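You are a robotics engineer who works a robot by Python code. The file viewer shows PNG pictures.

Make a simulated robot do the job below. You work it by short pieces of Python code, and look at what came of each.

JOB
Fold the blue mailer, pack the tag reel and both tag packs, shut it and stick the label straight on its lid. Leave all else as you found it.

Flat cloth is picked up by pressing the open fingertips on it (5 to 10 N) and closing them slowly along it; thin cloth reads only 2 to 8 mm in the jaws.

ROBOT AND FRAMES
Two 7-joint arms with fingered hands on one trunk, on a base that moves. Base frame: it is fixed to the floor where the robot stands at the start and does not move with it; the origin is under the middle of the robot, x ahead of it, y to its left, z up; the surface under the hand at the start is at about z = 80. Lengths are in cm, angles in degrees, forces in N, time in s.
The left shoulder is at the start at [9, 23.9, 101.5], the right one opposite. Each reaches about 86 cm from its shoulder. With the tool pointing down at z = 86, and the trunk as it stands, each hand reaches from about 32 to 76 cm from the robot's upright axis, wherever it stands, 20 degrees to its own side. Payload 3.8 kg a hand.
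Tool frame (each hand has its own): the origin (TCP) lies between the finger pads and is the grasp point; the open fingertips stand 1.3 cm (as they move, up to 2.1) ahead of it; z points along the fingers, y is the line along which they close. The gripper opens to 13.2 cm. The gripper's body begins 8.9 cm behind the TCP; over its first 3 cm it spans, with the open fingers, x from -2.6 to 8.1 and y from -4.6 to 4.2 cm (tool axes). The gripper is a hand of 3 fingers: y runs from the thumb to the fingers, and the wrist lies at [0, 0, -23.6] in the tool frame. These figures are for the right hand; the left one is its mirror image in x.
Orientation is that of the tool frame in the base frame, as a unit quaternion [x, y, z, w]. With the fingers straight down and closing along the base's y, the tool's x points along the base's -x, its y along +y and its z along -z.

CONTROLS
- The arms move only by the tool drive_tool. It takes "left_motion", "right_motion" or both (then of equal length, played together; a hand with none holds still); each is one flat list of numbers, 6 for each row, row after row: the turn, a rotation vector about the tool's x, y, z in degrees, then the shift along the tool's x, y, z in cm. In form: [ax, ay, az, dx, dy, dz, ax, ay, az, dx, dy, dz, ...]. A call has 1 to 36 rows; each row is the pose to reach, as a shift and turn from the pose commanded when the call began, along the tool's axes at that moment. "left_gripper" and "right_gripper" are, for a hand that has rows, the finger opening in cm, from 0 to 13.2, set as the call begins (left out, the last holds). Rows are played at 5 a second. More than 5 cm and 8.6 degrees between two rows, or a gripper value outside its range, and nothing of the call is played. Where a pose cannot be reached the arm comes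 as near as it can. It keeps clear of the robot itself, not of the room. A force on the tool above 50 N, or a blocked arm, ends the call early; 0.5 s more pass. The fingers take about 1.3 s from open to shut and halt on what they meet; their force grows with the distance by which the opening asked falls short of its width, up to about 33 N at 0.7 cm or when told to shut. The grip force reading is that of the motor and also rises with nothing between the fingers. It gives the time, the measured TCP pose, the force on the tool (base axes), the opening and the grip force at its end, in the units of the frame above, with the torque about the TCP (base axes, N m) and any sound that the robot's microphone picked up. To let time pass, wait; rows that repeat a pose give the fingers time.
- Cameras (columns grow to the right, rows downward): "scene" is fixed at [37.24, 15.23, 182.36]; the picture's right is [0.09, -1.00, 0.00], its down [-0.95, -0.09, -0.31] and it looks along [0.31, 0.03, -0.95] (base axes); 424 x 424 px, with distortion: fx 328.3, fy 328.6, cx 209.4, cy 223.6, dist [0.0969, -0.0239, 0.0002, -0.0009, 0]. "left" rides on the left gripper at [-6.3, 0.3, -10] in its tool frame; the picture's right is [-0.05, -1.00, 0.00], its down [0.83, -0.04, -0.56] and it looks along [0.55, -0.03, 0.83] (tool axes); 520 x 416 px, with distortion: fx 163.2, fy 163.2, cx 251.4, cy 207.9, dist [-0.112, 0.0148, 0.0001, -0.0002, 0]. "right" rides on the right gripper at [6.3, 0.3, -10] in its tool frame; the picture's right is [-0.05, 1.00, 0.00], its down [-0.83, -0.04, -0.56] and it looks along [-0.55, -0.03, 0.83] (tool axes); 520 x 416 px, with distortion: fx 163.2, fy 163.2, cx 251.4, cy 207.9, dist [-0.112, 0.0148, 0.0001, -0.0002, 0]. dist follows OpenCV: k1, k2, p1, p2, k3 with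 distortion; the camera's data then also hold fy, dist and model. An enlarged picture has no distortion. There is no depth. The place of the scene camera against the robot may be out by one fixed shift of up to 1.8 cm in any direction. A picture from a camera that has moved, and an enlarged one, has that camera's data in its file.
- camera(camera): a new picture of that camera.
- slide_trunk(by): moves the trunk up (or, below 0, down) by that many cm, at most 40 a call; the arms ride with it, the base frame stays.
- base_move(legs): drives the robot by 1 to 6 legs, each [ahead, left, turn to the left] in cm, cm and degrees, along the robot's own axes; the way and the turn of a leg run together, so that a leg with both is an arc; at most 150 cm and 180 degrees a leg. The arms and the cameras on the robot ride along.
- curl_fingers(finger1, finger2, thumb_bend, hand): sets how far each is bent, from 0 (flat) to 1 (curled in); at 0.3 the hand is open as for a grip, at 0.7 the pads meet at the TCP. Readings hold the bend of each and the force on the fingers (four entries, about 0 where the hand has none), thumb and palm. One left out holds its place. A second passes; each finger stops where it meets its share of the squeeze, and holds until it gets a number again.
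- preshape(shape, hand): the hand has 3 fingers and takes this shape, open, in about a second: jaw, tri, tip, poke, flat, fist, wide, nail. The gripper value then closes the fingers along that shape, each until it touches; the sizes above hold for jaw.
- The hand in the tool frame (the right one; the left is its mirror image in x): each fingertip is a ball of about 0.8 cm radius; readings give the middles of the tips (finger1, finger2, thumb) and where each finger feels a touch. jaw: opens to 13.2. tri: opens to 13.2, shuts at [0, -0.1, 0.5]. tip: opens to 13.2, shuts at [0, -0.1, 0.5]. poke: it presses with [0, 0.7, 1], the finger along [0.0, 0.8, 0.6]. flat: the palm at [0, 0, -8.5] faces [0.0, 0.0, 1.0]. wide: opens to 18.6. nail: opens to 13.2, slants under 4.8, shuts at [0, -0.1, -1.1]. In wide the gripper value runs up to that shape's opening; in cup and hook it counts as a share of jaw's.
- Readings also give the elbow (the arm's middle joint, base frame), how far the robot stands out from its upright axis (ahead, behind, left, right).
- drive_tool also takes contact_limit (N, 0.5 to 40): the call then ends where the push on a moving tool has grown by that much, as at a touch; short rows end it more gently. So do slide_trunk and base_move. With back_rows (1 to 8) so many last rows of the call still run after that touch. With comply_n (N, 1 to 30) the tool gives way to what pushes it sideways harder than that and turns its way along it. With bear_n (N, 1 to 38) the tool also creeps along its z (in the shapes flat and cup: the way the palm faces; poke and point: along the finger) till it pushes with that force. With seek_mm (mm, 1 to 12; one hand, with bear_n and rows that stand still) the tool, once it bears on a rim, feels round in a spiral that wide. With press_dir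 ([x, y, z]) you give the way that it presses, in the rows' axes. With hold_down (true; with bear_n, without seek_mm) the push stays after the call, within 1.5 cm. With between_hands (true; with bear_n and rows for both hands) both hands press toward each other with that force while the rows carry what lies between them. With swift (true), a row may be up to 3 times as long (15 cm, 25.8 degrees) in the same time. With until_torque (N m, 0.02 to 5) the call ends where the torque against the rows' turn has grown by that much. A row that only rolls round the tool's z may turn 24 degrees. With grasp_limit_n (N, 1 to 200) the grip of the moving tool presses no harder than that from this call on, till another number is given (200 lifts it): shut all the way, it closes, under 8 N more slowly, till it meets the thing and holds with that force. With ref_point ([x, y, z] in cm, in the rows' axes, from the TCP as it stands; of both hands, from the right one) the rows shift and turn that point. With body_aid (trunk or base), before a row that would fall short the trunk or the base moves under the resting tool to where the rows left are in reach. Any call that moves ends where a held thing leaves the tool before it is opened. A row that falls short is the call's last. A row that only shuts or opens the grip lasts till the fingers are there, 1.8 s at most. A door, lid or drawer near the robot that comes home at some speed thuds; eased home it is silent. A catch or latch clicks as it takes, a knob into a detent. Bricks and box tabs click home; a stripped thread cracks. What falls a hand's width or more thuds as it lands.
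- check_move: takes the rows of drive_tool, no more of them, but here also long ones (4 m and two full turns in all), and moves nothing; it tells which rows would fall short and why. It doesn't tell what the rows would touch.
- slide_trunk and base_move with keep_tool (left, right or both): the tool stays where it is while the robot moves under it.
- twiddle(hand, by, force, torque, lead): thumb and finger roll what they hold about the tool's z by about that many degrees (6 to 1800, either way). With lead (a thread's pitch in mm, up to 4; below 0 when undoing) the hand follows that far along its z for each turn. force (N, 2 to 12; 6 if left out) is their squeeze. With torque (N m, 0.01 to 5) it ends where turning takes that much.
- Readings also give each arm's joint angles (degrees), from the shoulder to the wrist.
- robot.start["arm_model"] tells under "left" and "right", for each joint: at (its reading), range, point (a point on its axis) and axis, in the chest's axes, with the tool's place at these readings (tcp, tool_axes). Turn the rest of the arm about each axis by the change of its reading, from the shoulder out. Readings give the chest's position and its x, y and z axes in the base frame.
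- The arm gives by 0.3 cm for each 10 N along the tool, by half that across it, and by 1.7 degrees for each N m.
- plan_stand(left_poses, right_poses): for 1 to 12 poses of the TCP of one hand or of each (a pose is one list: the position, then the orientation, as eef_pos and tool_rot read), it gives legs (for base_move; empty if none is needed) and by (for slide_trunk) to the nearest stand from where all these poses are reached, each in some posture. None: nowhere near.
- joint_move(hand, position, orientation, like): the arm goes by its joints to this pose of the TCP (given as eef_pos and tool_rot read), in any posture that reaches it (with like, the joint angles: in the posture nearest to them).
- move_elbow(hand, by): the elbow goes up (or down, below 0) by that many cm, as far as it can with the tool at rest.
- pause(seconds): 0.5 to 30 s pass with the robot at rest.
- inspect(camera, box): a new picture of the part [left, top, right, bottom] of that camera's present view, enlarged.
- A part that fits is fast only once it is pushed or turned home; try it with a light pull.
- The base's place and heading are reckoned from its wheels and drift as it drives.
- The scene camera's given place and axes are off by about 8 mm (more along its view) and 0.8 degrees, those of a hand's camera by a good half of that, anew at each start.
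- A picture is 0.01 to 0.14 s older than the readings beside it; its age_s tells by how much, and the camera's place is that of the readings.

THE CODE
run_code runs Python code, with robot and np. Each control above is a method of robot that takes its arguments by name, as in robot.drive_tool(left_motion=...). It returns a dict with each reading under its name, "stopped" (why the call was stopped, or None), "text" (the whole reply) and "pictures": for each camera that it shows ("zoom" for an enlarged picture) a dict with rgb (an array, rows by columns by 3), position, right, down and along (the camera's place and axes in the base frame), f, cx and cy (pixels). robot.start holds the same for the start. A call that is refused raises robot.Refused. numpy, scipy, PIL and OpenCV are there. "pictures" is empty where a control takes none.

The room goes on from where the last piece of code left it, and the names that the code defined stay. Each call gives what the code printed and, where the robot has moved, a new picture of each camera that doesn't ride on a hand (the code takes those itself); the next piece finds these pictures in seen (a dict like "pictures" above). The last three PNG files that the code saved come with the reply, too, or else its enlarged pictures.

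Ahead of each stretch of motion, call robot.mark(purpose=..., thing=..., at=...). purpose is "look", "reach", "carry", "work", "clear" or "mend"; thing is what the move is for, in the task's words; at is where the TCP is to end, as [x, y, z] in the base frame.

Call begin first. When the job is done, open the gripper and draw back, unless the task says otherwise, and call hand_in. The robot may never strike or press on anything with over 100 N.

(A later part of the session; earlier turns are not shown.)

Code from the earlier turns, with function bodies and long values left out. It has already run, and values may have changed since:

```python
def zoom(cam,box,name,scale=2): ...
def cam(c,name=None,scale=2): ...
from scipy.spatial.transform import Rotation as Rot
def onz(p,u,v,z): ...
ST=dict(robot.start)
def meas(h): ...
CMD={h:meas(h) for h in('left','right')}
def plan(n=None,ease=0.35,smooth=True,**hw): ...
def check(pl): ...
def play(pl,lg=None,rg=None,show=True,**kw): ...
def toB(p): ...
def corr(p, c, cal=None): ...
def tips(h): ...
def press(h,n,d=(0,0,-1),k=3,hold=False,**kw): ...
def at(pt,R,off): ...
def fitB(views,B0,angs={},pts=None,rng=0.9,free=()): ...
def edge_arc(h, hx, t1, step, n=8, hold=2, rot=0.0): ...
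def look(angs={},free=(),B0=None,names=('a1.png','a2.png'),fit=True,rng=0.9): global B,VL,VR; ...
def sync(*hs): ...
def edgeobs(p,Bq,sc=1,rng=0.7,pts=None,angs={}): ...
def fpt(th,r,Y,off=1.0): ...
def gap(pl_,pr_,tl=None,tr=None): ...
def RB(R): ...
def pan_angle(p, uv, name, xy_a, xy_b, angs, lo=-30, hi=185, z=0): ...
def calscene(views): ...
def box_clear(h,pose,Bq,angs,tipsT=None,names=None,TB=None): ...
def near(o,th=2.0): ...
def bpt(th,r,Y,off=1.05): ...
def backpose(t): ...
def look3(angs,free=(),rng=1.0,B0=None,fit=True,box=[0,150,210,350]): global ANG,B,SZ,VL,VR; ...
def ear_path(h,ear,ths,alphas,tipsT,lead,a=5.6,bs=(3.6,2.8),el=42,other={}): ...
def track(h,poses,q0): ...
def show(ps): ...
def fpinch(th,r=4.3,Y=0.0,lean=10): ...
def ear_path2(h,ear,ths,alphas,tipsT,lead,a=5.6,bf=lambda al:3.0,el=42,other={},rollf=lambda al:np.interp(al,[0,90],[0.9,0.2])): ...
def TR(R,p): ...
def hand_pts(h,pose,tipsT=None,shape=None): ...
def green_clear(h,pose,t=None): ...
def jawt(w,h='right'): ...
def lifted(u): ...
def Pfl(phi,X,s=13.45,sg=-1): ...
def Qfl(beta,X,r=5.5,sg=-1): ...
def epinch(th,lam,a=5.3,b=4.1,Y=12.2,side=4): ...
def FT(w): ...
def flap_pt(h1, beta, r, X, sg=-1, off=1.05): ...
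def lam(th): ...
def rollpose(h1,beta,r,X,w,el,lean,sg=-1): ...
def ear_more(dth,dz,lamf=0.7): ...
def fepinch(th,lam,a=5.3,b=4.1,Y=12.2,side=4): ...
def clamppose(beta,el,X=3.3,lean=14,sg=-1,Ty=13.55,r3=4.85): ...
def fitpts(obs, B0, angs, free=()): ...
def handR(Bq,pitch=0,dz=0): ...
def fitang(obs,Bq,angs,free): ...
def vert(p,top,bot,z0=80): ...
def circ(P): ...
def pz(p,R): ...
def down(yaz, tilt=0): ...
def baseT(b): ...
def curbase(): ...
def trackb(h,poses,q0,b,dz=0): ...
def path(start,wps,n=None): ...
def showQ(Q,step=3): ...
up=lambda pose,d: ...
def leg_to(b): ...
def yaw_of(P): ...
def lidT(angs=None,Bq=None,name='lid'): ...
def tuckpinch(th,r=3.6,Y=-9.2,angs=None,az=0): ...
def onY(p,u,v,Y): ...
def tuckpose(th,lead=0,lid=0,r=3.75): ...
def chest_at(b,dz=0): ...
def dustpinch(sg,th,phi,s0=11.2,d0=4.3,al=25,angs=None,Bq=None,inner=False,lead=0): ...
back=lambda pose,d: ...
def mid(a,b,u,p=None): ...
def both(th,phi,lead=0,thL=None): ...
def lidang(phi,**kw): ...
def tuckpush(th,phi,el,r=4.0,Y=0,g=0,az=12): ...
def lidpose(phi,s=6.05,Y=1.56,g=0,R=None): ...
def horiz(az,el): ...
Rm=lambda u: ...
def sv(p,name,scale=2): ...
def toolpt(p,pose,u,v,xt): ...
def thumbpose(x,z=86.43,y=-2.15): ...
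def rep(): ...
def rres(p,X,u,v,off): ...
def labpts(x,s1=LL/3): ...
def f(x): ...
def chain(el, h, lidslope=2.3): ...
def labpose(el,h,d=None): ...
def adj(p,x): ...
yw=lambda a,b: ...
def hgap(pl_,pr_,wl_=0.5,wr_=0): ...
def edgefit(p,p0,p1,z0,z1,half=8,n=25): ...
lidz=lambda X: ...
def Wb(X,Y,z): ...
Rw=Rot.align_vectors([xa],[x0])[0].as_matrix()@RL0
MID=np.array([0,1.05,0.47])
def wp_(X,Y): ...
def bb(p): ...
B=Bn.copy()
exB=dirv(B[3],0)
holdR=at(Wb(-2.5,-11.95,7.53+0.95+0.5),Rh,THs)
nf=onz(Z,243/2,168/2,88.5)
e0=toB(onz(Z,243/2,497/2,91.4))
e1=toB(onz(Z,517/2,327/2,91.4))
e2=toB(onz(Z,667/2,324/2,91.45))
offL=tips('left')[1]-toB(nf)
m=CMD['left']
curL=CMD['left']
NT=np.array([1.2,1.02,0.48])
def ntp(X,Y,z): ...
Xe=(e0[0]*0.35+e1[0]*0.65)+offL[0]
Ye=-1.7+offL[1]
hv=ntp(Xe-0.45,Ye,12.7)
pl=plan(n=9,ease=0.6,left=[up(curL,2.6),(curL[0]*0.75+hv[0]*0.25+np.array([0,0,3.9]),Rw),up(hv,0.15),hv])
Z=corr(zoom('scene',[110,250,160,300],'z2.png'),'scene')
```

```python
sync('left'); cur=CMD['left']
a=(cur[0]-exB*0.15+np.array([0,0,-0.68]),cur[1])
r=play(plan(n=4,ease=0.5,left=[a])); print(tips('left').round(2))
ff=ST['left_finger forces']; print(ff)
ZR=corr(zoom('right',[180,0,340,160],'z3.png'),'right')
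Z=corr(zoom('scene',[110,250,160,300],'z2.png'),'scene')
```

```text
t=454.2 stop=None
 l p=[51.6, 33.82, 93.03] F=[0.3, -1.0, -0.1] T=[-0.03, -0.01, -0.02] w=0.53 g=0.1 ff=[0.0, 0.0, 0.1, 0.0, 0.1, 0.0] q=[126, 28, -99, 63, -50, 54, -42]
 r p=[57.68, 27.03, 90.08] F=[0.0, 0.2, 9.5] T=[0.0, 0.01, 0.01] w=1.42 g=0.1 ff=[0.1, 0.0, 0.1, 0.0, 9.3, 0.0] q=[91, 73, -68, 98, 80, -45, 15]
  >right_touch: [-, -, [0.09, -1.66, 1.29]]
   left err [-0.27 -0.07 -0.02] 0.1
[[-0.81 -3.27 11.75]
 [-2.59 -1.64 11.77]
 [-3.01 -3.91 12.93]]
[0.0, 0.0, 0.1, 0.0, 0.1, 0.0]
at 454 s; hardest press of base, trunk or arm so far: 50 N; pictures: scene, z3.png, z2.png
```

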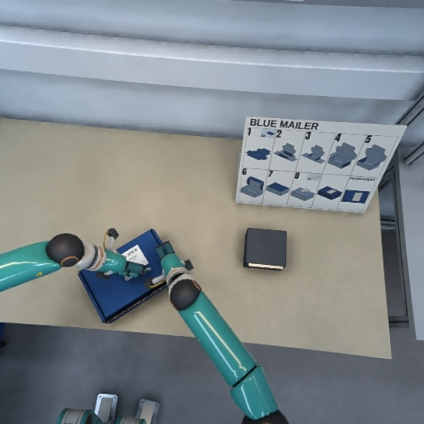

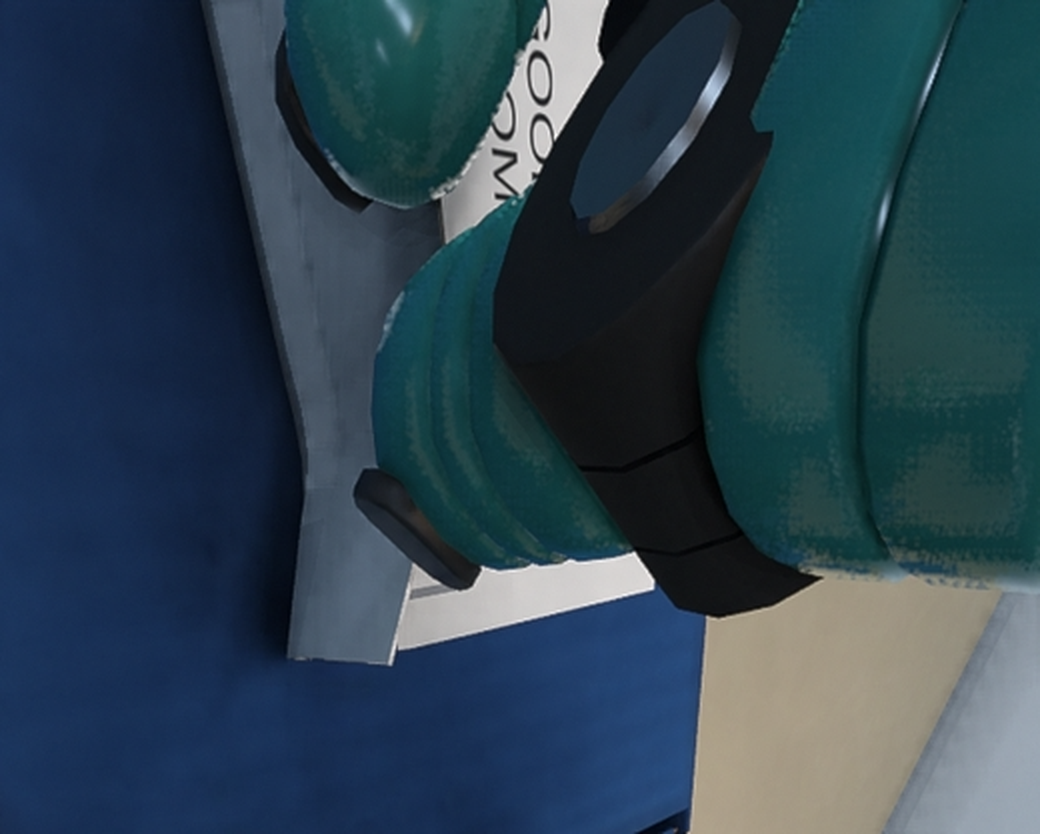

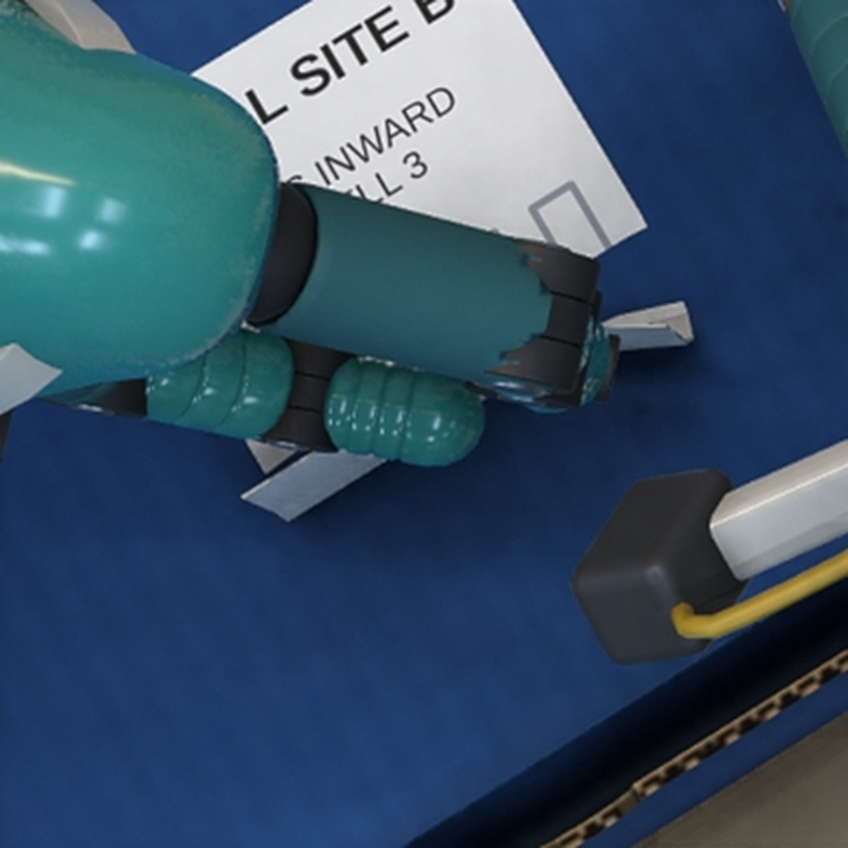

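```python
cur=CMD['left']
r=play({'left':[(cur[0]+exB*dx+np.array([0,0,dz]),cur[1]) for dx,dz in [(0.15,-0.08),(0.4,-0.16),(0.65,-0.2),(0.9,-0.23),(1.15,-0.27),(1.4,-0.32),(1.6,-0.37)]]}); print(tips('left').round(2))
ZR=corr(zoom('right',[180,0,340,160],'z3.png'),'right')
Z=corr(zoom('scene',[110,250,160,300],'z2.png'),'scene')
ZL=corr(zoom('left',[170,130,350,300],'z1.png'),'left')
```

```text
t=456.1 stop=None
 l p=[53.0, 34.63, 92.67] F=[0.5, 1.0, 0.3] T=[0.01, 0.01, -0.02] w=0.53 g=0.0 ff=[0.1, 0.1, 0.0, 0.0, 0.1, 0.0] q=[125, 28, -98, 60, -49, 56, -45]
 r p=[57.68, 27.09, 89.95] F=[-1.3, -0.2, 9.6] T=[0.0, 0.05, 0.0] w=1.24 g=0.0 ff=[0.0, 0.0, 0.0, 0.1, 9.5, 0.0] q=[91, 73, -68, 98, 80, -45, 15]
  >right_touch: [-, -, [0.22, -1.62, 1.42]]
   left err [-0.14 -0.24 -0.01] 0.2
[[ 0.79 -3.48 11.39]
 [-0.98 -1.85 11.41]
 [-1.41 -4.13 12.57]]
at 456 s; hardest press of base, trunk or arm so far: 50 N; pictures: scene, z3.png, z2.png, z1.png
```

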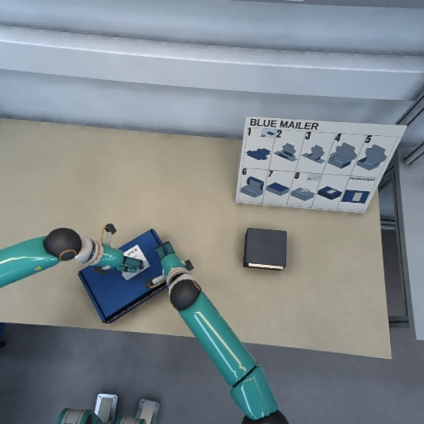

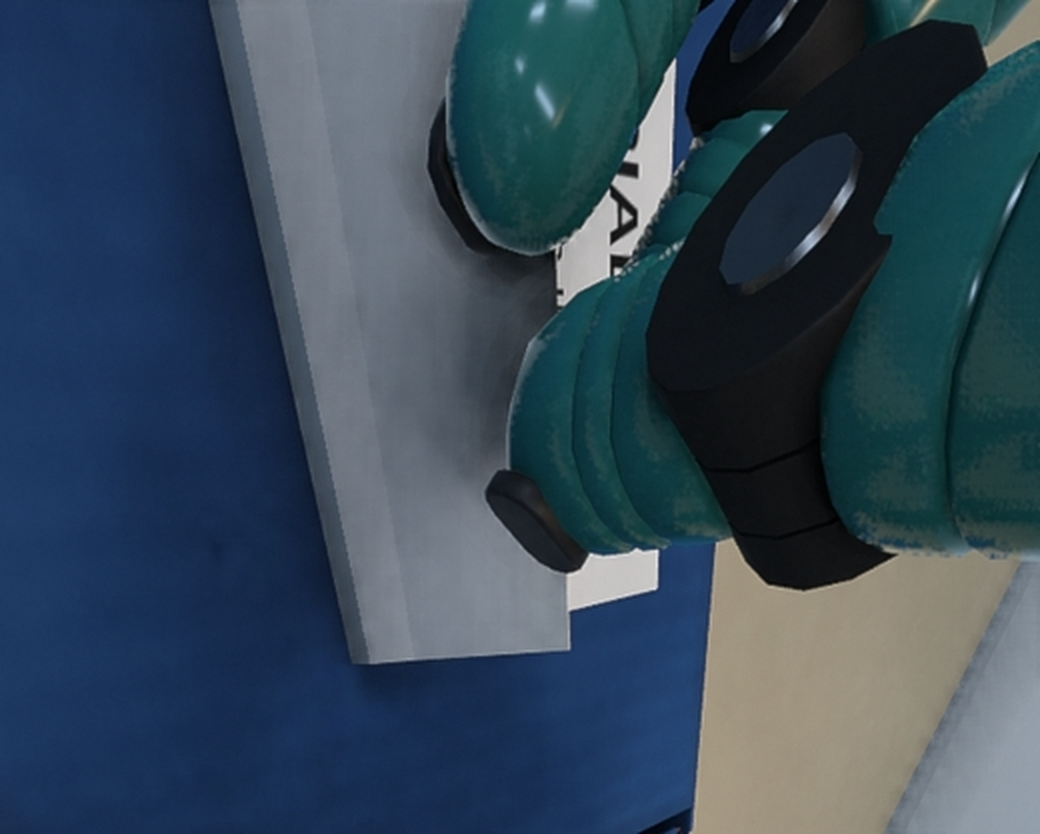

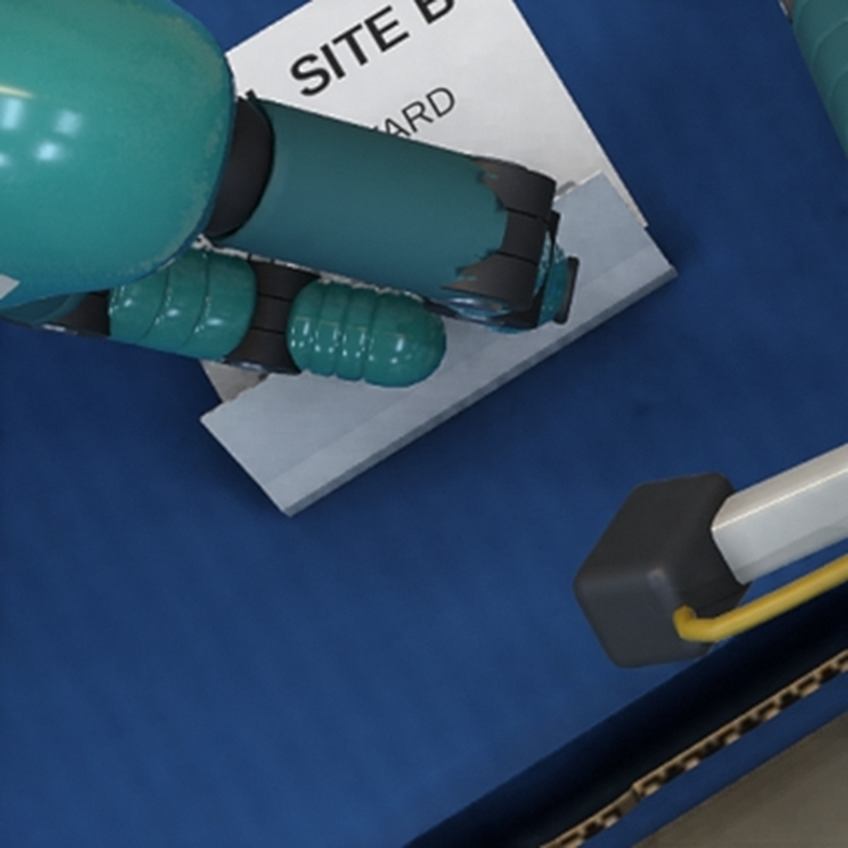

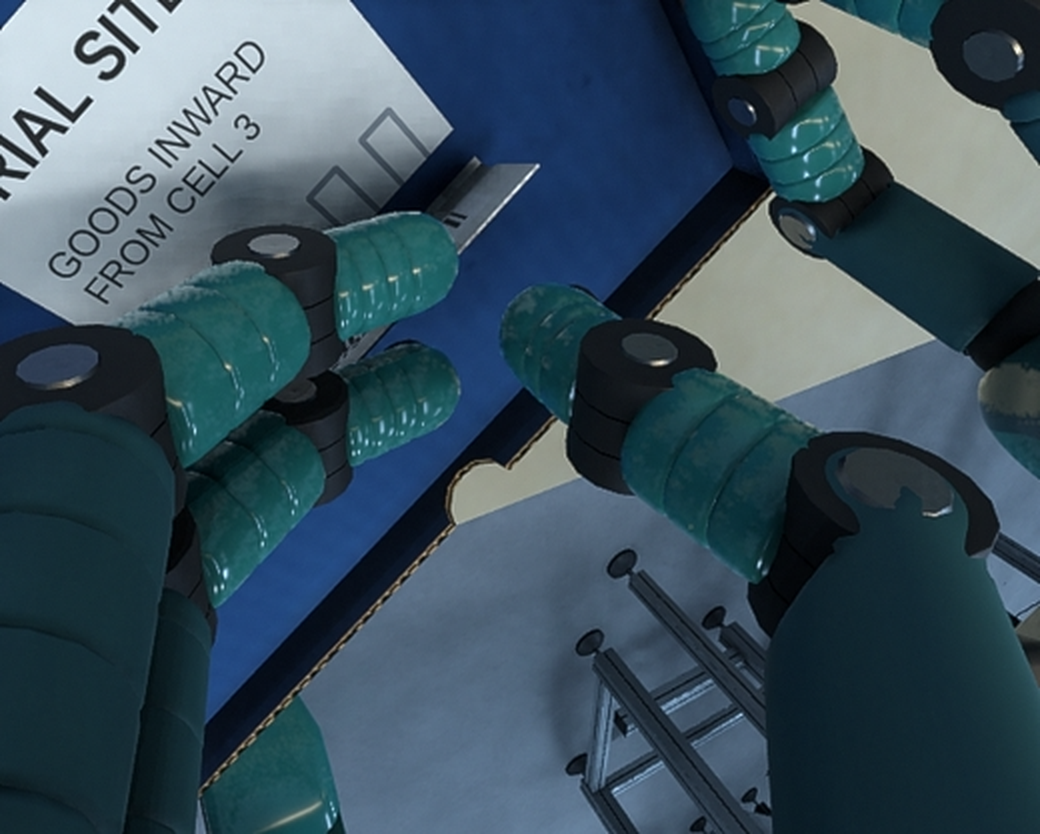

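```python
cur=CMD['left']
robot.mark(purpose='mend',thing='label',at=[float(v) for v in cur[0]-exB*1.6+np.array([0,0,1.1])])
r=play({'left':[(cur[0]+exB*dx+np.array([0,0,dz]),cur[1]) for dx,dz in [(-0.2,0.08),(-0.55,0.22),(-0.9,0.4),(-1.25,0.65),(-1.5,0.92),(-1.6,1.1)]]}); print(tips('left').round(2))
ZR=corr(zoom('right',[160,0,340,180],'z3.png'),'right')
Z=corr(zoom('scene',[105,245,165,305],'z2.png'),'scene')
ZL=corr(zoom('left',[150,110,350,300],'z1.png'),'left')
```

```text
t=457.6 stop=None
 l p=[51.65, 33.79, 93.55] F=[0.6, -0.6, 0.2] T=[0.0, 0.02, 0.0] w=0.53 g=0.0 ff=[0.0, 0.0, 0.0, 0.1, 0.0, 0.1] q=[126, 29, -98, 62, -50, 55, -42]
 r p=[57.68, 27.1, 89.95] F=[-0.6, -0.5, 9.2] T=[0.0, 0.08, 0.0] w=1.24 g=0.1 ff=[0.0, 0.1, 0.1, 0.1, 9.7, 0.0] q=[91, 73, -68, 98, 80, -45, 15]
  >right_touch: [-, -, [0.18, -1.55, 1.44]]
   left err [-0.22 -0.1  -0.23] 0.1
[[-0.79 -3.32 12.27]
 [-2.56 -1.69 12.29]
 [-2.99 -3.96 13.45]]
at 458 s; hardest press of base, trunk or arm so far: 50 N; pictures: scene, z3.png, z2.png, z1.png
```

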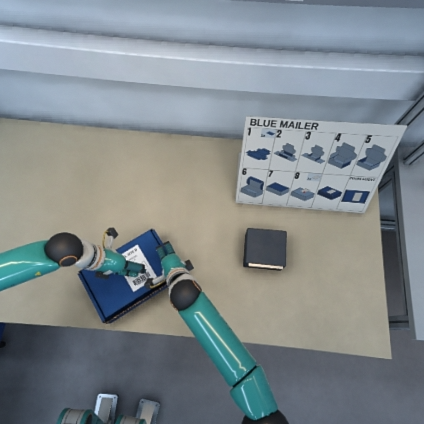

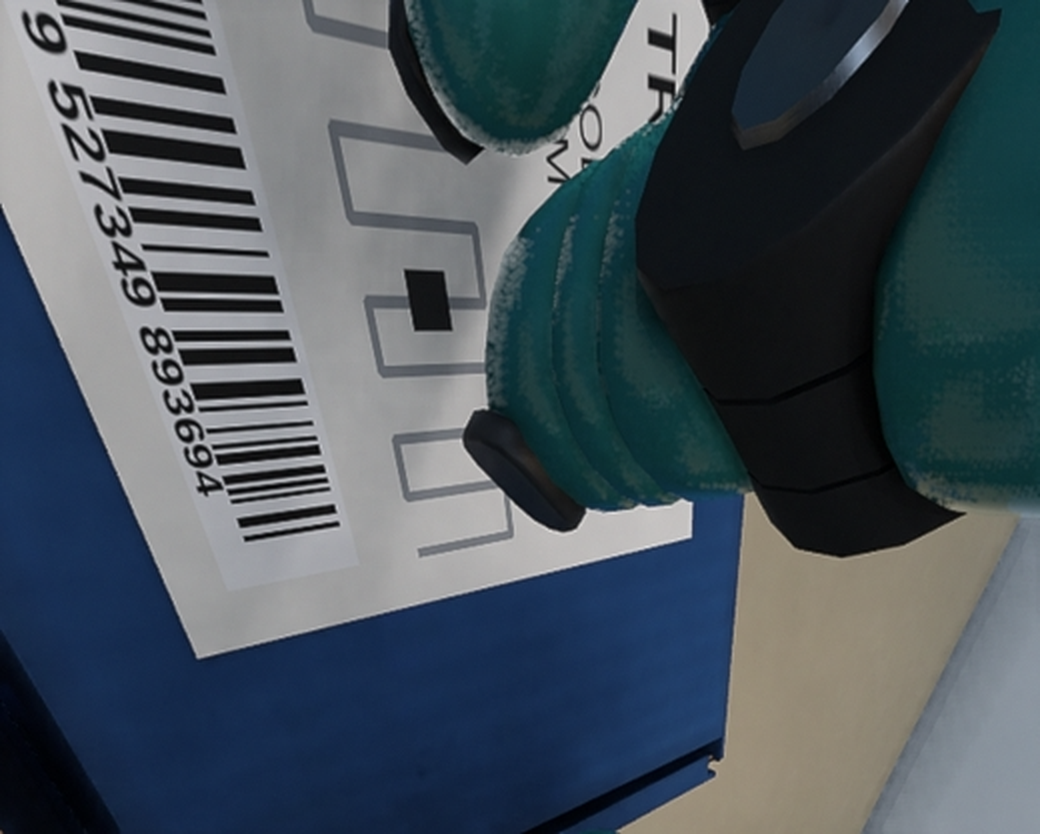

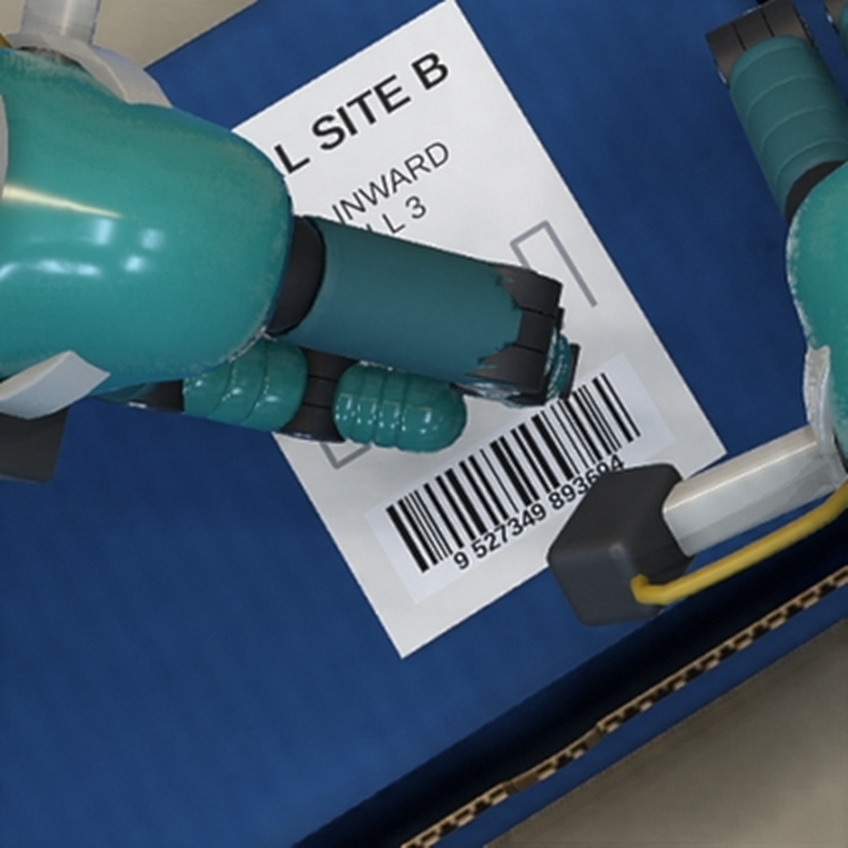

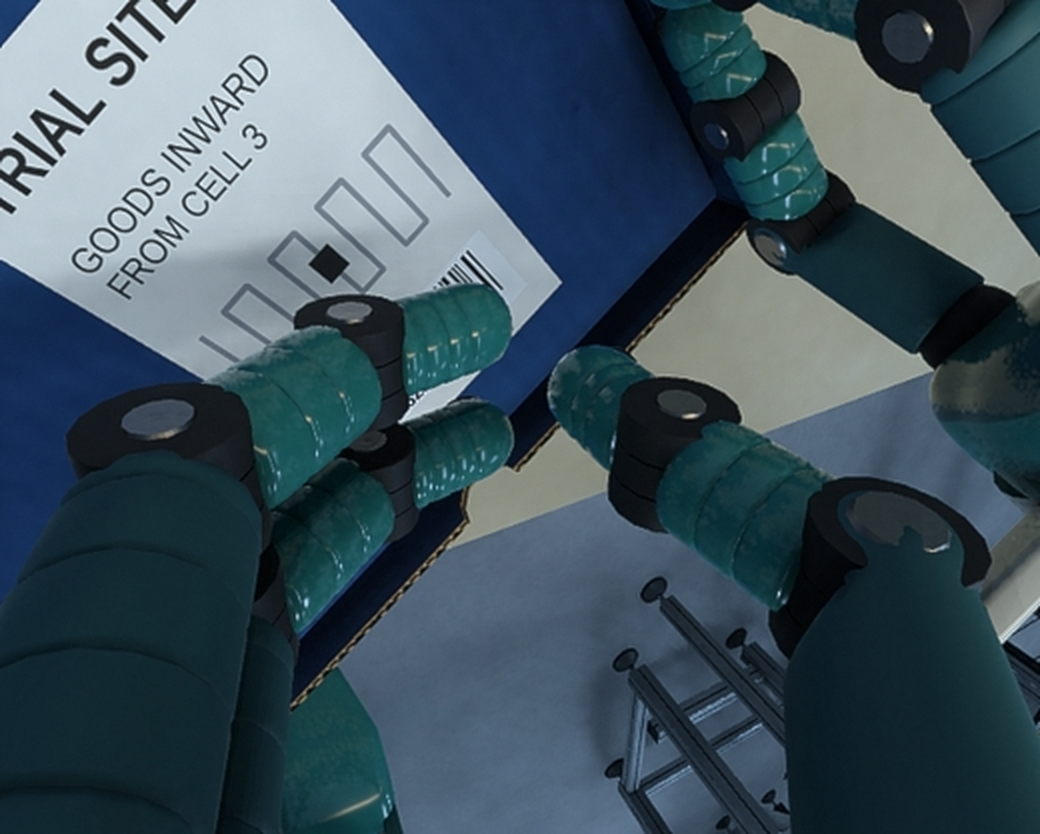

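```python
cn=[toB(onz(Z,u/2,v/2,z)) for u,v,z in [(402,658,87.4),(725,451,87.4),(454,0,87.85)]]; print(np.round(cn,2))
oX,oY=-0.2,-0.05
zz=[(-3.25,0.35),(-3.25,-4.3),(0.5,-4.3),(0.5,0.35),(4.3,0.35),(4.3,-4.3)]
WP=[wp_(X+oX,Y+oY) for X,Y in zz]
sync('left'); cur=CMD['left']
pl0=plan(n=6,ease=0.6,left=[mid(cur,WP[0],0.5,p=cur[0]*0.3+WP[0][0]*0.7+np.array([0,0,1.2])),up(WP[0],0.45)])
Wall=[mid(a,b,u) for a,b in zip(WP,WP[1:]) for u in (0.25,0.5,0.75,1)]
check({'left':pl0['left']+Wall}); print([hgap(a,meas('right'),0.5,1.3) for a in pl0['left']+Wall])
showQ(trackb('left',pl0['left']+Wall,ST['left_joint angles'],curbase()),4)
```

```text
[[-5.04  1.79  7.15]
 [-4.95 -5.78  7.15]
 [ 6.22 -5.74  7.6 ]]
check: 26 rows; every row is in reach
left fingertips at the last pose, as now bent (base frame): [[58.6, 36.6, 88.6], [56.2, 36.8, 88.6], [57.2, 34.7, 89.8]]
[0.8, 0.4, 0.4, 0.7, 1.2, 1.5, 1.2, 0.9, 0.6, 0.6, 1.4, 2.2, 2.6, 2.5, 3.6, 3.7, 3.9, 4.3, 5.0, 5.8, 6.7, 7.5, 6.4, 5.3, 4.3, 3.3]
0 [126  29 -99  65 -50  54 -41] 0.01 [ 34.  69. 119.]
4 [ 126   32 -102   75  -53   46  -36] 0.01 [ 35.  71. 119.]
8 [ 123   26 -100   63  -52   50  -40] 0.02 [ 35.  68. 117.]
12 [121  23 -98  53 -50  55 -47] 0.01 [ 35.  67. 116.]
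16 [ 122   31 -100   66  -52   51  -44] 0.02 [ 35.  71. 117.]
20 [121  34 -99  65 -51  52 -47] 0.01 [ 35.  73. 117.]
24 [119  26 -97  49 -49  59 -53] 0.03 [ 35.  68. 115.]
25 [119  22 -96  42 -48  61 -56] 0.04 [ 35.  66. 114.]
at 458 s; hardest press of base, trunk or arm so far: 50 N; pictures: scene
```

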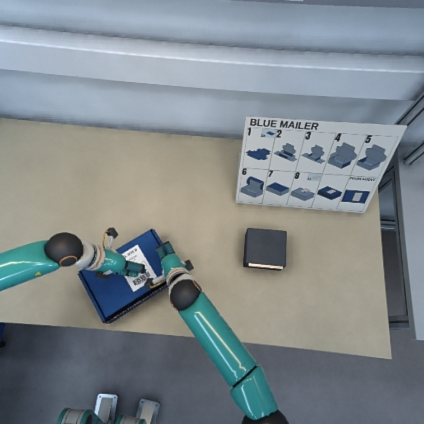

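```python
def hgap2(pl_,pr_):
    C1,r1=hand_pts('left',pl_,jawt(0.5,'left')); C2,r2=hand_pts('right',pr_,jawt(1.3)); D=np.linalg.norm(C1[:,None]-C2[None],axis=2)-r1[:,None]-r2[None]; i,j=np.unravel_index(D.argmin(),D.shape)
    return round(float(D.min()),1),((C1[i]-pl_[0])@pl_[1]).round(1).tolist(),r1[i],((C2[j]-pr_[0])@pr_[1]).round(1).tolist(),r2[j]
mR=meas('right'); print(hgap2(meas('left'),mR))
for X in (-3.4,-2.8):
    for Y in (0.3,-2,-4.3): print(X,Y,hgap2(wp_(X,Y),mR))
Rw0=Rw.copy()
for t in (8,15):
    Rt=Rot.from_rotvec(np.radians(-t)*np.array([1,0,0.])).as_matrix()@Rw0
    print(t,Rt[:,2].round(2),[hgap2(at(Wb(-2.8,Y,lidz(-2.8)+0.78),Rt,MID),mR)[0] for Y in (0.3,-2,-4.3)],min(v[0] for v in box_clear('left',at(Wb(-2.8,0.3,lidz(-2.8)+0.9),Rt,MID),B,lidang(0,tuck=88),jawt(0.5,'left')).values()))
```

```text
(1.1, [0.0, -4.7, -4.5], np.float64(1.15), [6.9, 0.3, -11.0], np.float64(1.9))
-3.4 0.3 (1.9, [-0.0, -4.7, -4.5], np.float64(1.15), [6.9, 0.3, -11.0], np.float64(1.9))
-3.4 -2 (0.9, [0.0, -4.2, -6.2], np.float64(1.15), [6.9, 0.3, -11.0], np.float64(1.9))
-3.4 -4.3 (0.6, [0.0, -4.2, -6.2], np.float64(1.15), [6.9, 0.3, -11.0], np.float64(1.9))
-2.8 0.3 (2.1, [-0.0, -4.7, -4.5], np.float64(1.15), [6.9, 0.3, -11.0], np.float64(1.9))
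-2.8 -2 (1.3, [-0.0, -4.7, -4.5], np.float64(1.15), [6.9, 0.3, -11.0], np.float64(1.9))
-2.8 -4.3 (1.1, [0.0, -4.2, -6.2], np.float64(1.15), [6.9, 0.3, -11.0], np.float64(1.9))
8 [ 0.01 -0.59 -0.81] [2.8, 1.7, 1.6] -0.7
15 [ 0.01 -0.68 -0.73] [3.5, 2.3, 1.8] -0.7
at 458 s; hardest press of base, trunk or arm so far: 50 N; pictures: none, as the robot has not moved
```

```python
zz=[(-2.9,0.3),(-2.9,-4.3),(0.35,-4.3),(0.35,0.3),(4.1,0.3),(4.1,-4.3)]
WP=[wp_(X,Y) for X,Y in zz]; cur=CMD['left']
pl0=plan(n=6,ease=0.6,left=[mid(cur,WP[0],0.5,p=cur[0]*0.45+WP[0][0]*0.55+np.array([0,0,0.3])),up(WP[0],0.35)])
print([hgap(a,meas('right'),0.5,1.3) for a in pl0['left']])
robot.mark(purpose='work',thing='label',at=[float(v) for v in WP[-1][0]])
r=play(pl0); r=press('left',10,k=3); print(tips('left').round(2))
def wipe(pts,n,N=10):
    cur=CMD['left']; m=toB(cur[0]+cur[1]@MID); way=[]
    for X,Y in pts: way.append((cur[0]+Wb(X,Y,lidz(X))-Wb(m[0],m[1],lidz(m[0])),cur[1]))
    return play(plan(n=n,ease=0.25,smooth=False,left=way),bear_n=N,press_dir=[float(v) for v in cur[1].T@np.array([0,0,-1.])])
r=wipe([(-2.9,-4.4)],8); print(tips('left').round(2))
Sx=corr(zoom('scene',[65,215,200,340],'z1.png'),'scene')
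ZR=corr(zoom('right',[160,0,340,180],'z3.png'),'right')
```

```text
[0.9, 0.7, 0.7, 1.0, 1.5, 1.9]
t=459.3 stop=None
 l p=[48.94, 35.42, 89.69] F=[0.0, 0.9, 0.1] T=[-0.01, 0.01, 0.02] w=0.53 g=0.0 ff=[0.1, 0.0, 0.0, 0.1, 0.0, 0.0] q=[124, 32, -102, 74, -52, 46, -38]
 r p=[57.72, 27.11, 89.93] F=[-0.3, -0.2, 9.8] T=[0.04, 0.04, -0.02] w=1.41 g=0.1 ff=[0.0, 0.1, 0.0, 0.0, 10.0, 0.0] q=[90, 72, -68, 98, 80, -44, 15]
  >right_touch: [-, -, [0.11, -1.75, 1.31]]
   left err [-0.01  0.11  0.23] 0.3
t=460.4 stop=None
 l p=[48.89, 35.54, 89.03] F=[-0.1, 2.5, 8.8] T=[0.11, 0.0, 0.0] w=0.55 g=0.0 ff=[3.1, 5.3, 0.0, 0.1, 0.0, 0.0] q=[124, 32, -103, 74, -53, 46, -38]
 r p=[57.67, 27.09, 89.97] F=[0.2, -0.7, 9.6] T=[-0.02, 0.06, -0.04] w=1.23 g=0.0 ff=[0.0, 0.1, 0.0, 0.0, 10.3, 0.0] q=[90, 72, -68, 98, 80, -44, 15]
  >left_touch: [[-1.09, 1.2, 1.1], [1.16, 1.19, 1.06], -]
  >right_touch: [-, -, [0.28, -1.56, 1.39]]
[[-2.1  -0.39  8.15]
 [-3.86  1.19  8.  ]
 [-4.1  -0.89  8.93]]
t=462.5 stop=None
 l p=[51.9, 31.61, 89.27] F=[-2.9, 4.3, 11.8] T=[0.2, 0.05, 0.03] w=0.53 g=0.0 ff=[4.8, 6.5, 0.0, 0.0, 0.1, 0.0] q=[122, 22, -99, 56, -50, 53, -44]
 r p=[57.69, 27.12, 89.95] F=[1.3, -0.3, 9.6] T=[-0.04, 0.03, 0.0] w=1.34 g=0.1 ff=[0.1, 0.0, 0.0, 0.0, 9.1, 0.1] q=[90, 72, -68, 97, 80, -44, 15]
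  >left_touch: [[-1.17, 1.6, 1.23], [1.17, 1.64, 1.31], -]
  >right_touch: [-, -, [0.26, -1.7, 1.3]]
[[-1.94 -5.18  8.  ]
 [-3.65 -3.59  7.96]
 [-4.12 -5.84  9.17]]
at 462 s; hardest press of base, trunk or arm so far: 50 N; pictures: scene, z1.png, z3.png
```

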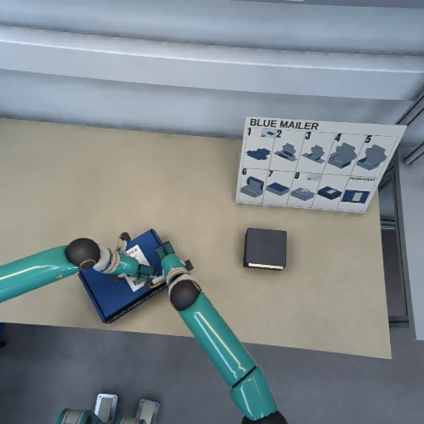

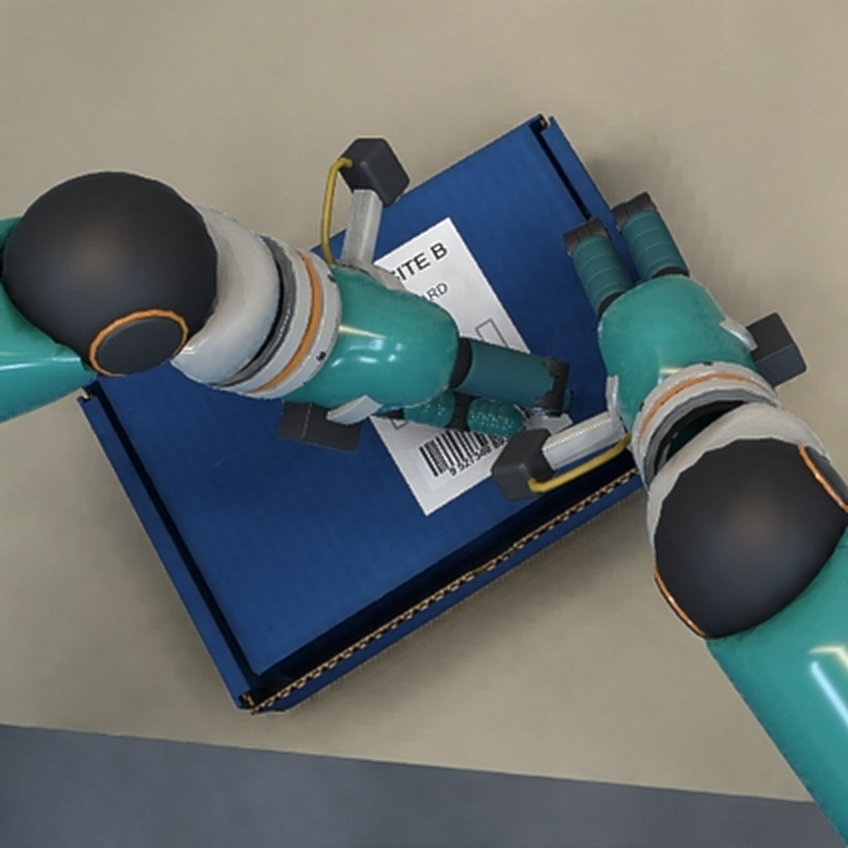

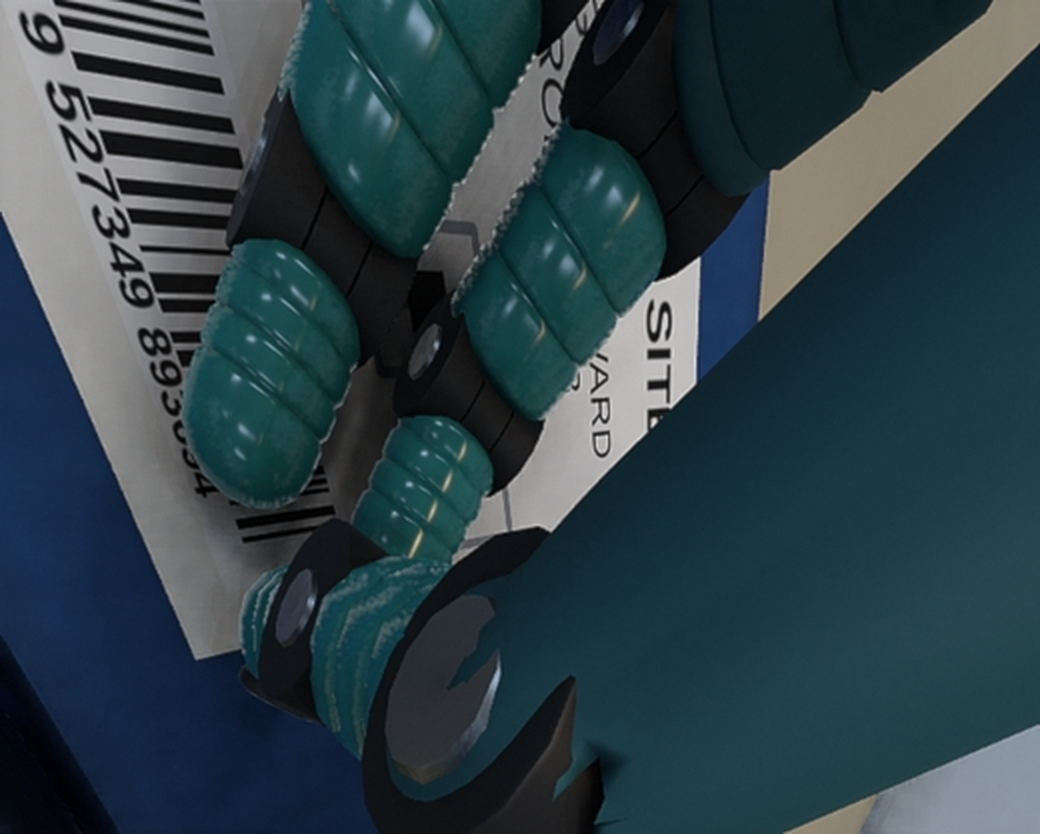

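```python
r=wipe([(-2.6,-4.7),(0.3,-4.65),(0.35,0.3),(4.1,0.3),(4.1,-4.4)],24); print(tips('left').round(2),ST['left_elbow'])
Sx=corr(zoom('scene',[65,215,200,340],'z1.png'),'scene')
ZR=corr(zoom('right',[160,0,340,180],'z3.png'),'right')
```

```text
t=467.8 stop=None
 l p=[57.29, 35.75, 89.54] F=[-2.2, 3.0, 7.9] T=[0.08, 0.11, 0.0] w=0.52 g=0.0 ff=[0.1, 7.4, 0.0, 0.0, 0.0, 0.0] q=[118, 20, -95, 39, -49, 63, -57]
 r p=[57.7, 27.11, 89.95] F=[1.9, 0.1, 11.2] T=[-0.02, 0.0, -0.01] w=1.39 g=0.1 ff=[0.1, 0.0, 0.1, 0.1, 10.1, 0.0] q=[90, 72, -68, 98, 80, -44, 15]
  >left_touch: [-, [1.28, 1.47, 1.17], -]
  >right_touch: [-, -, [0.08, -1.66, 1.27]]
[[ 4.84 -5.14  8.41]
 [ 3.13 -3.57  8.07]
 [ 2.68 -5.87  9.44]] [34.55, 65.84, 114.19]
at 468 s; hardest press of base, trunk or arm so far: 50 N; pictures: scene, z1.png, z3.png
```

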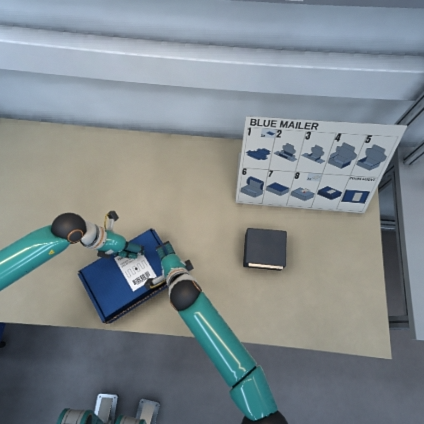

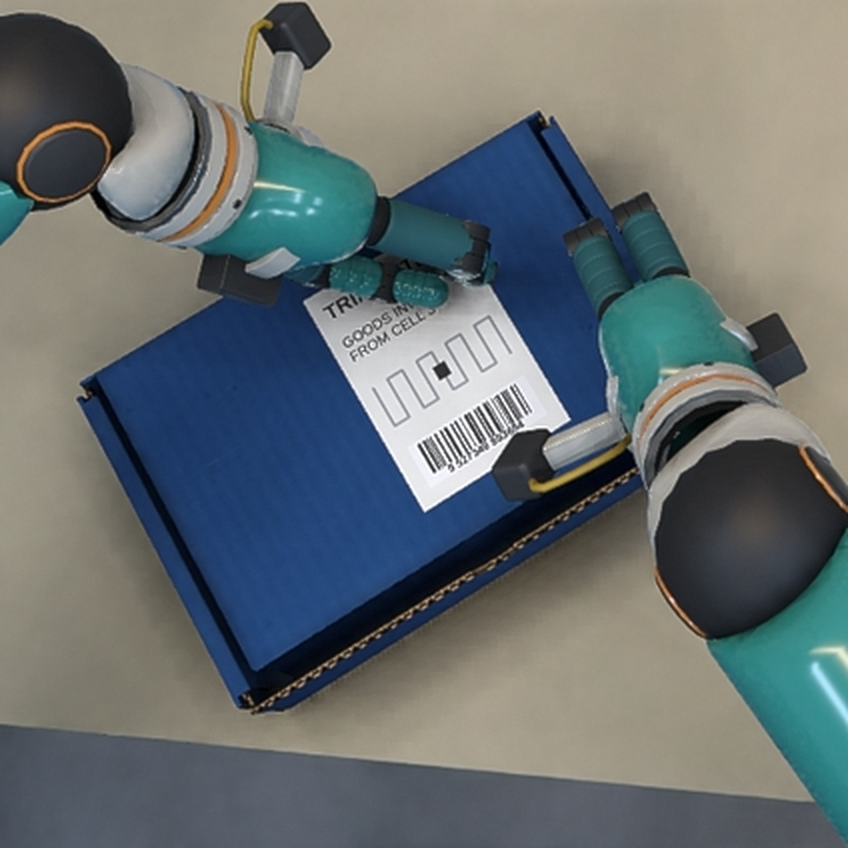

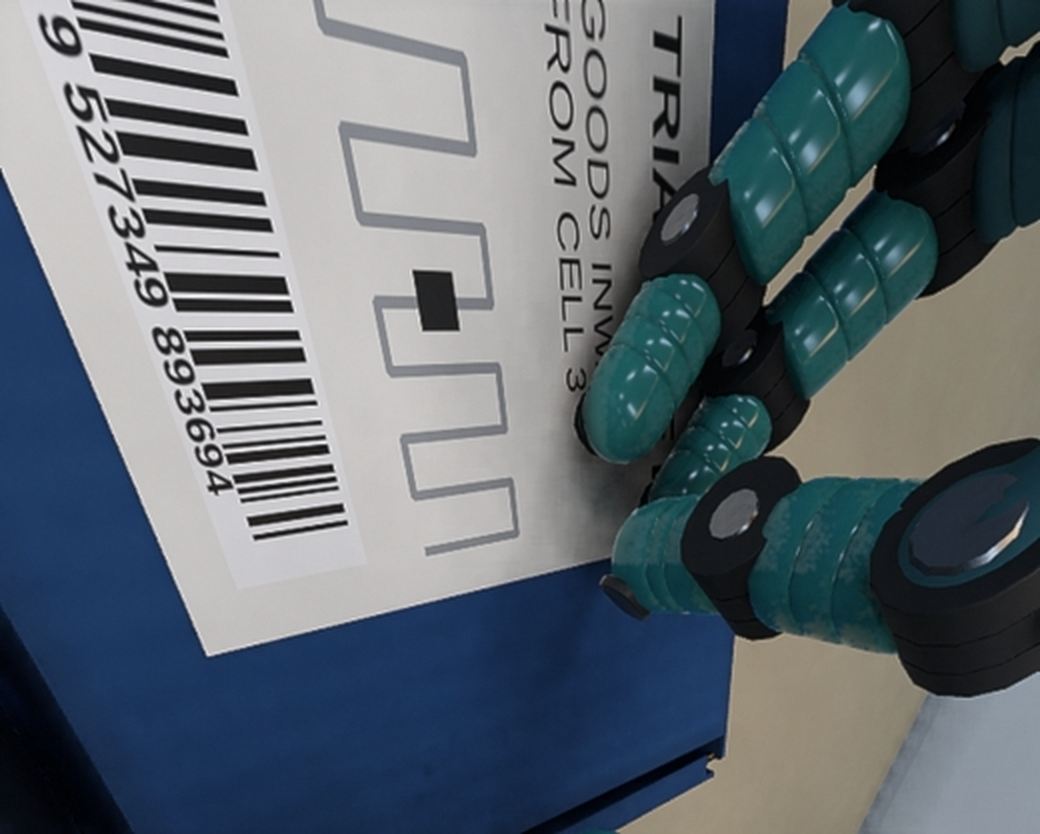

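```python
cur=CMD['left']; m=toB(cur[0]+cur[1]@MID); print(m)
e=(cur[0]+Wb(4.3,-5.5,7.4)-Wb(m[0],m[1],7.4),cur[1]); check({'left':[e]})
r=wipe([(4.3,-5.5)],4); print(tips('left').round(2))
ZR=corr(zoom('right',[160,0,340,180],'z3.png'),'right')
```

```text
[ 3.97 -4.45  8.38]
check: 1 rows; every row is in reach
left fingertips at the last pose, as now bent (base frame): [[59.5, 35.8, 88.1], [57.2, 35.9, 87.9], [58.2, 33.8, 89.3]]
t=469.1 stop=None
 l p=[58.12, 35.17, 89.38] F=[-2.5, 2.0, 9.3] T=[0.08, 0.15, 0.03] w=0.48 g=0.1 ff=[2.0, 7.5, 0.0, 0.1, 0.0, 0.0] q=[117, 16, -94, 30, -48, 66, -60]
 r p=[57.69, 27.11, 89.97] F=[2.1, -0.8, 9.6] T=[-0.03, 0.03, -0.04] w=1.35 g=0.0 ff=[0.0, 0.0, 0.1, 0.1, 9.9, 0.0] q=[90, 72, -68, 98, 80, -44, 15]
  >left_touch: [[-0.81, 1.62, 1.05], [1.25, 1.37, 1.14], -]
  >right_touch: [-, -, [0.25, -1.63, 1.34]]
[[ 5.15 -6.23  8.21]
 [ 3.28 -4.69  8.25]
 [ 2.98 -6.83  9.28]]
at 469 s; hardest press of base, trunk or arm so far: 50 N; pictures: scene, z3.png
```

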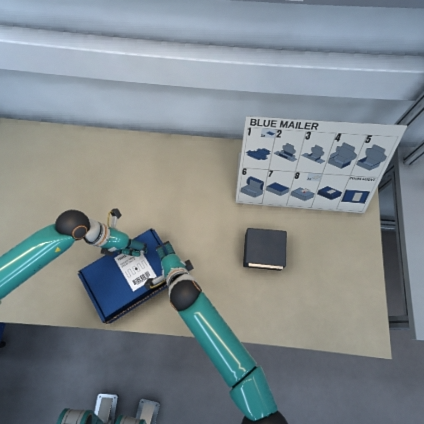

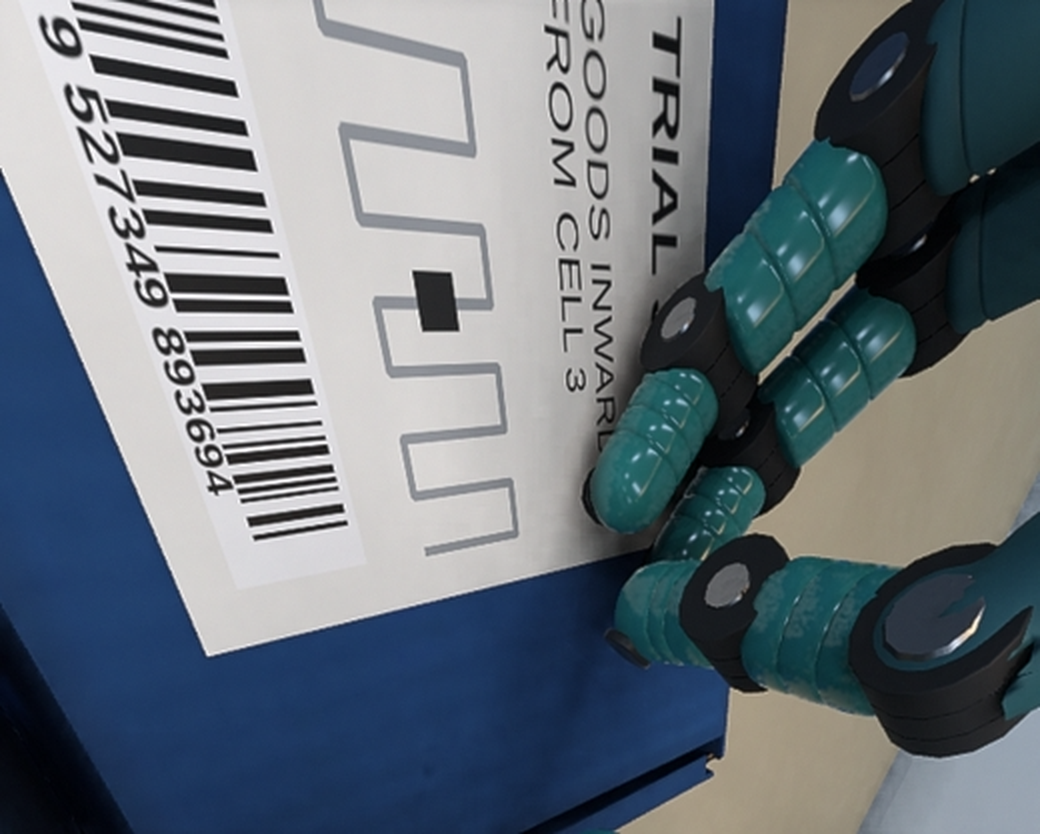

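```python
sync('left'); m=CMD['left']; CMD['left']=(m[0]-np.array([0,0,0.55]),m[1]); cur=CMD['left']
tg=(np.array([53.0,52.0,99.0]),cur[1])
pl=plan(n=11,ease=0.7,left=[(cur[0]+np.array([0,0,2.2]),cur[1]),(cur[0]+np.array([-0.8,3,5.5]),cur[1]),tg]); check(pl)
robot.mark(purpose='clear',thing='label',at=[float(v) for v in tg[0]])
r=play(pl,lg=5.0)
Sx=corr(zoom('scene',[65,215,200,340],'z1.png'),'scene')
VL=corr(cam('left','vl.png'),'left')
ZR=corr(zoom('right',[60,0,400,272],'z3.png'),'right')
```

```text
check: 11 rows; every row is in reach
left fingertips at the last pose, as now bent (base frame): [[54.4, 52.4, 98.2], [52.0, 52.4, 98.2], [53.0, 50.6, 99.3]]
t=471.8 stop=None
 l p=[53.03, 51.89, 99.09] F=[0.8, 0.8, 0.0] T=[-0.02, 0.01, 0.0] w=5.06 g=0.1 ff=[0.0, 0.0, 0.0, 0.1, 0.0, 0.1] q=[126, 57, -95, 80, -50, 63, -50]
 r p=[57.72, 27.11, 89.94] F=[-0.1, 0.4, 9.4] T=[-0.01, 0.02, -0.02] w=1.42 g=0.2 ff=[0.0, 0.0, 0.0, 0.0, 10.2, 0.0] q=[90, 73, -68, 98, 80, -44, 15]
  >right_touch: [-, -, [0.16, -1.67, 1.31]]
   left err [ 0.03 -0.11  0.09] 0.2
at 472 s; hardest press of base, trunk or arm so far: 50 N; pictures: scene, z1.png, vl.png, z3.png
```

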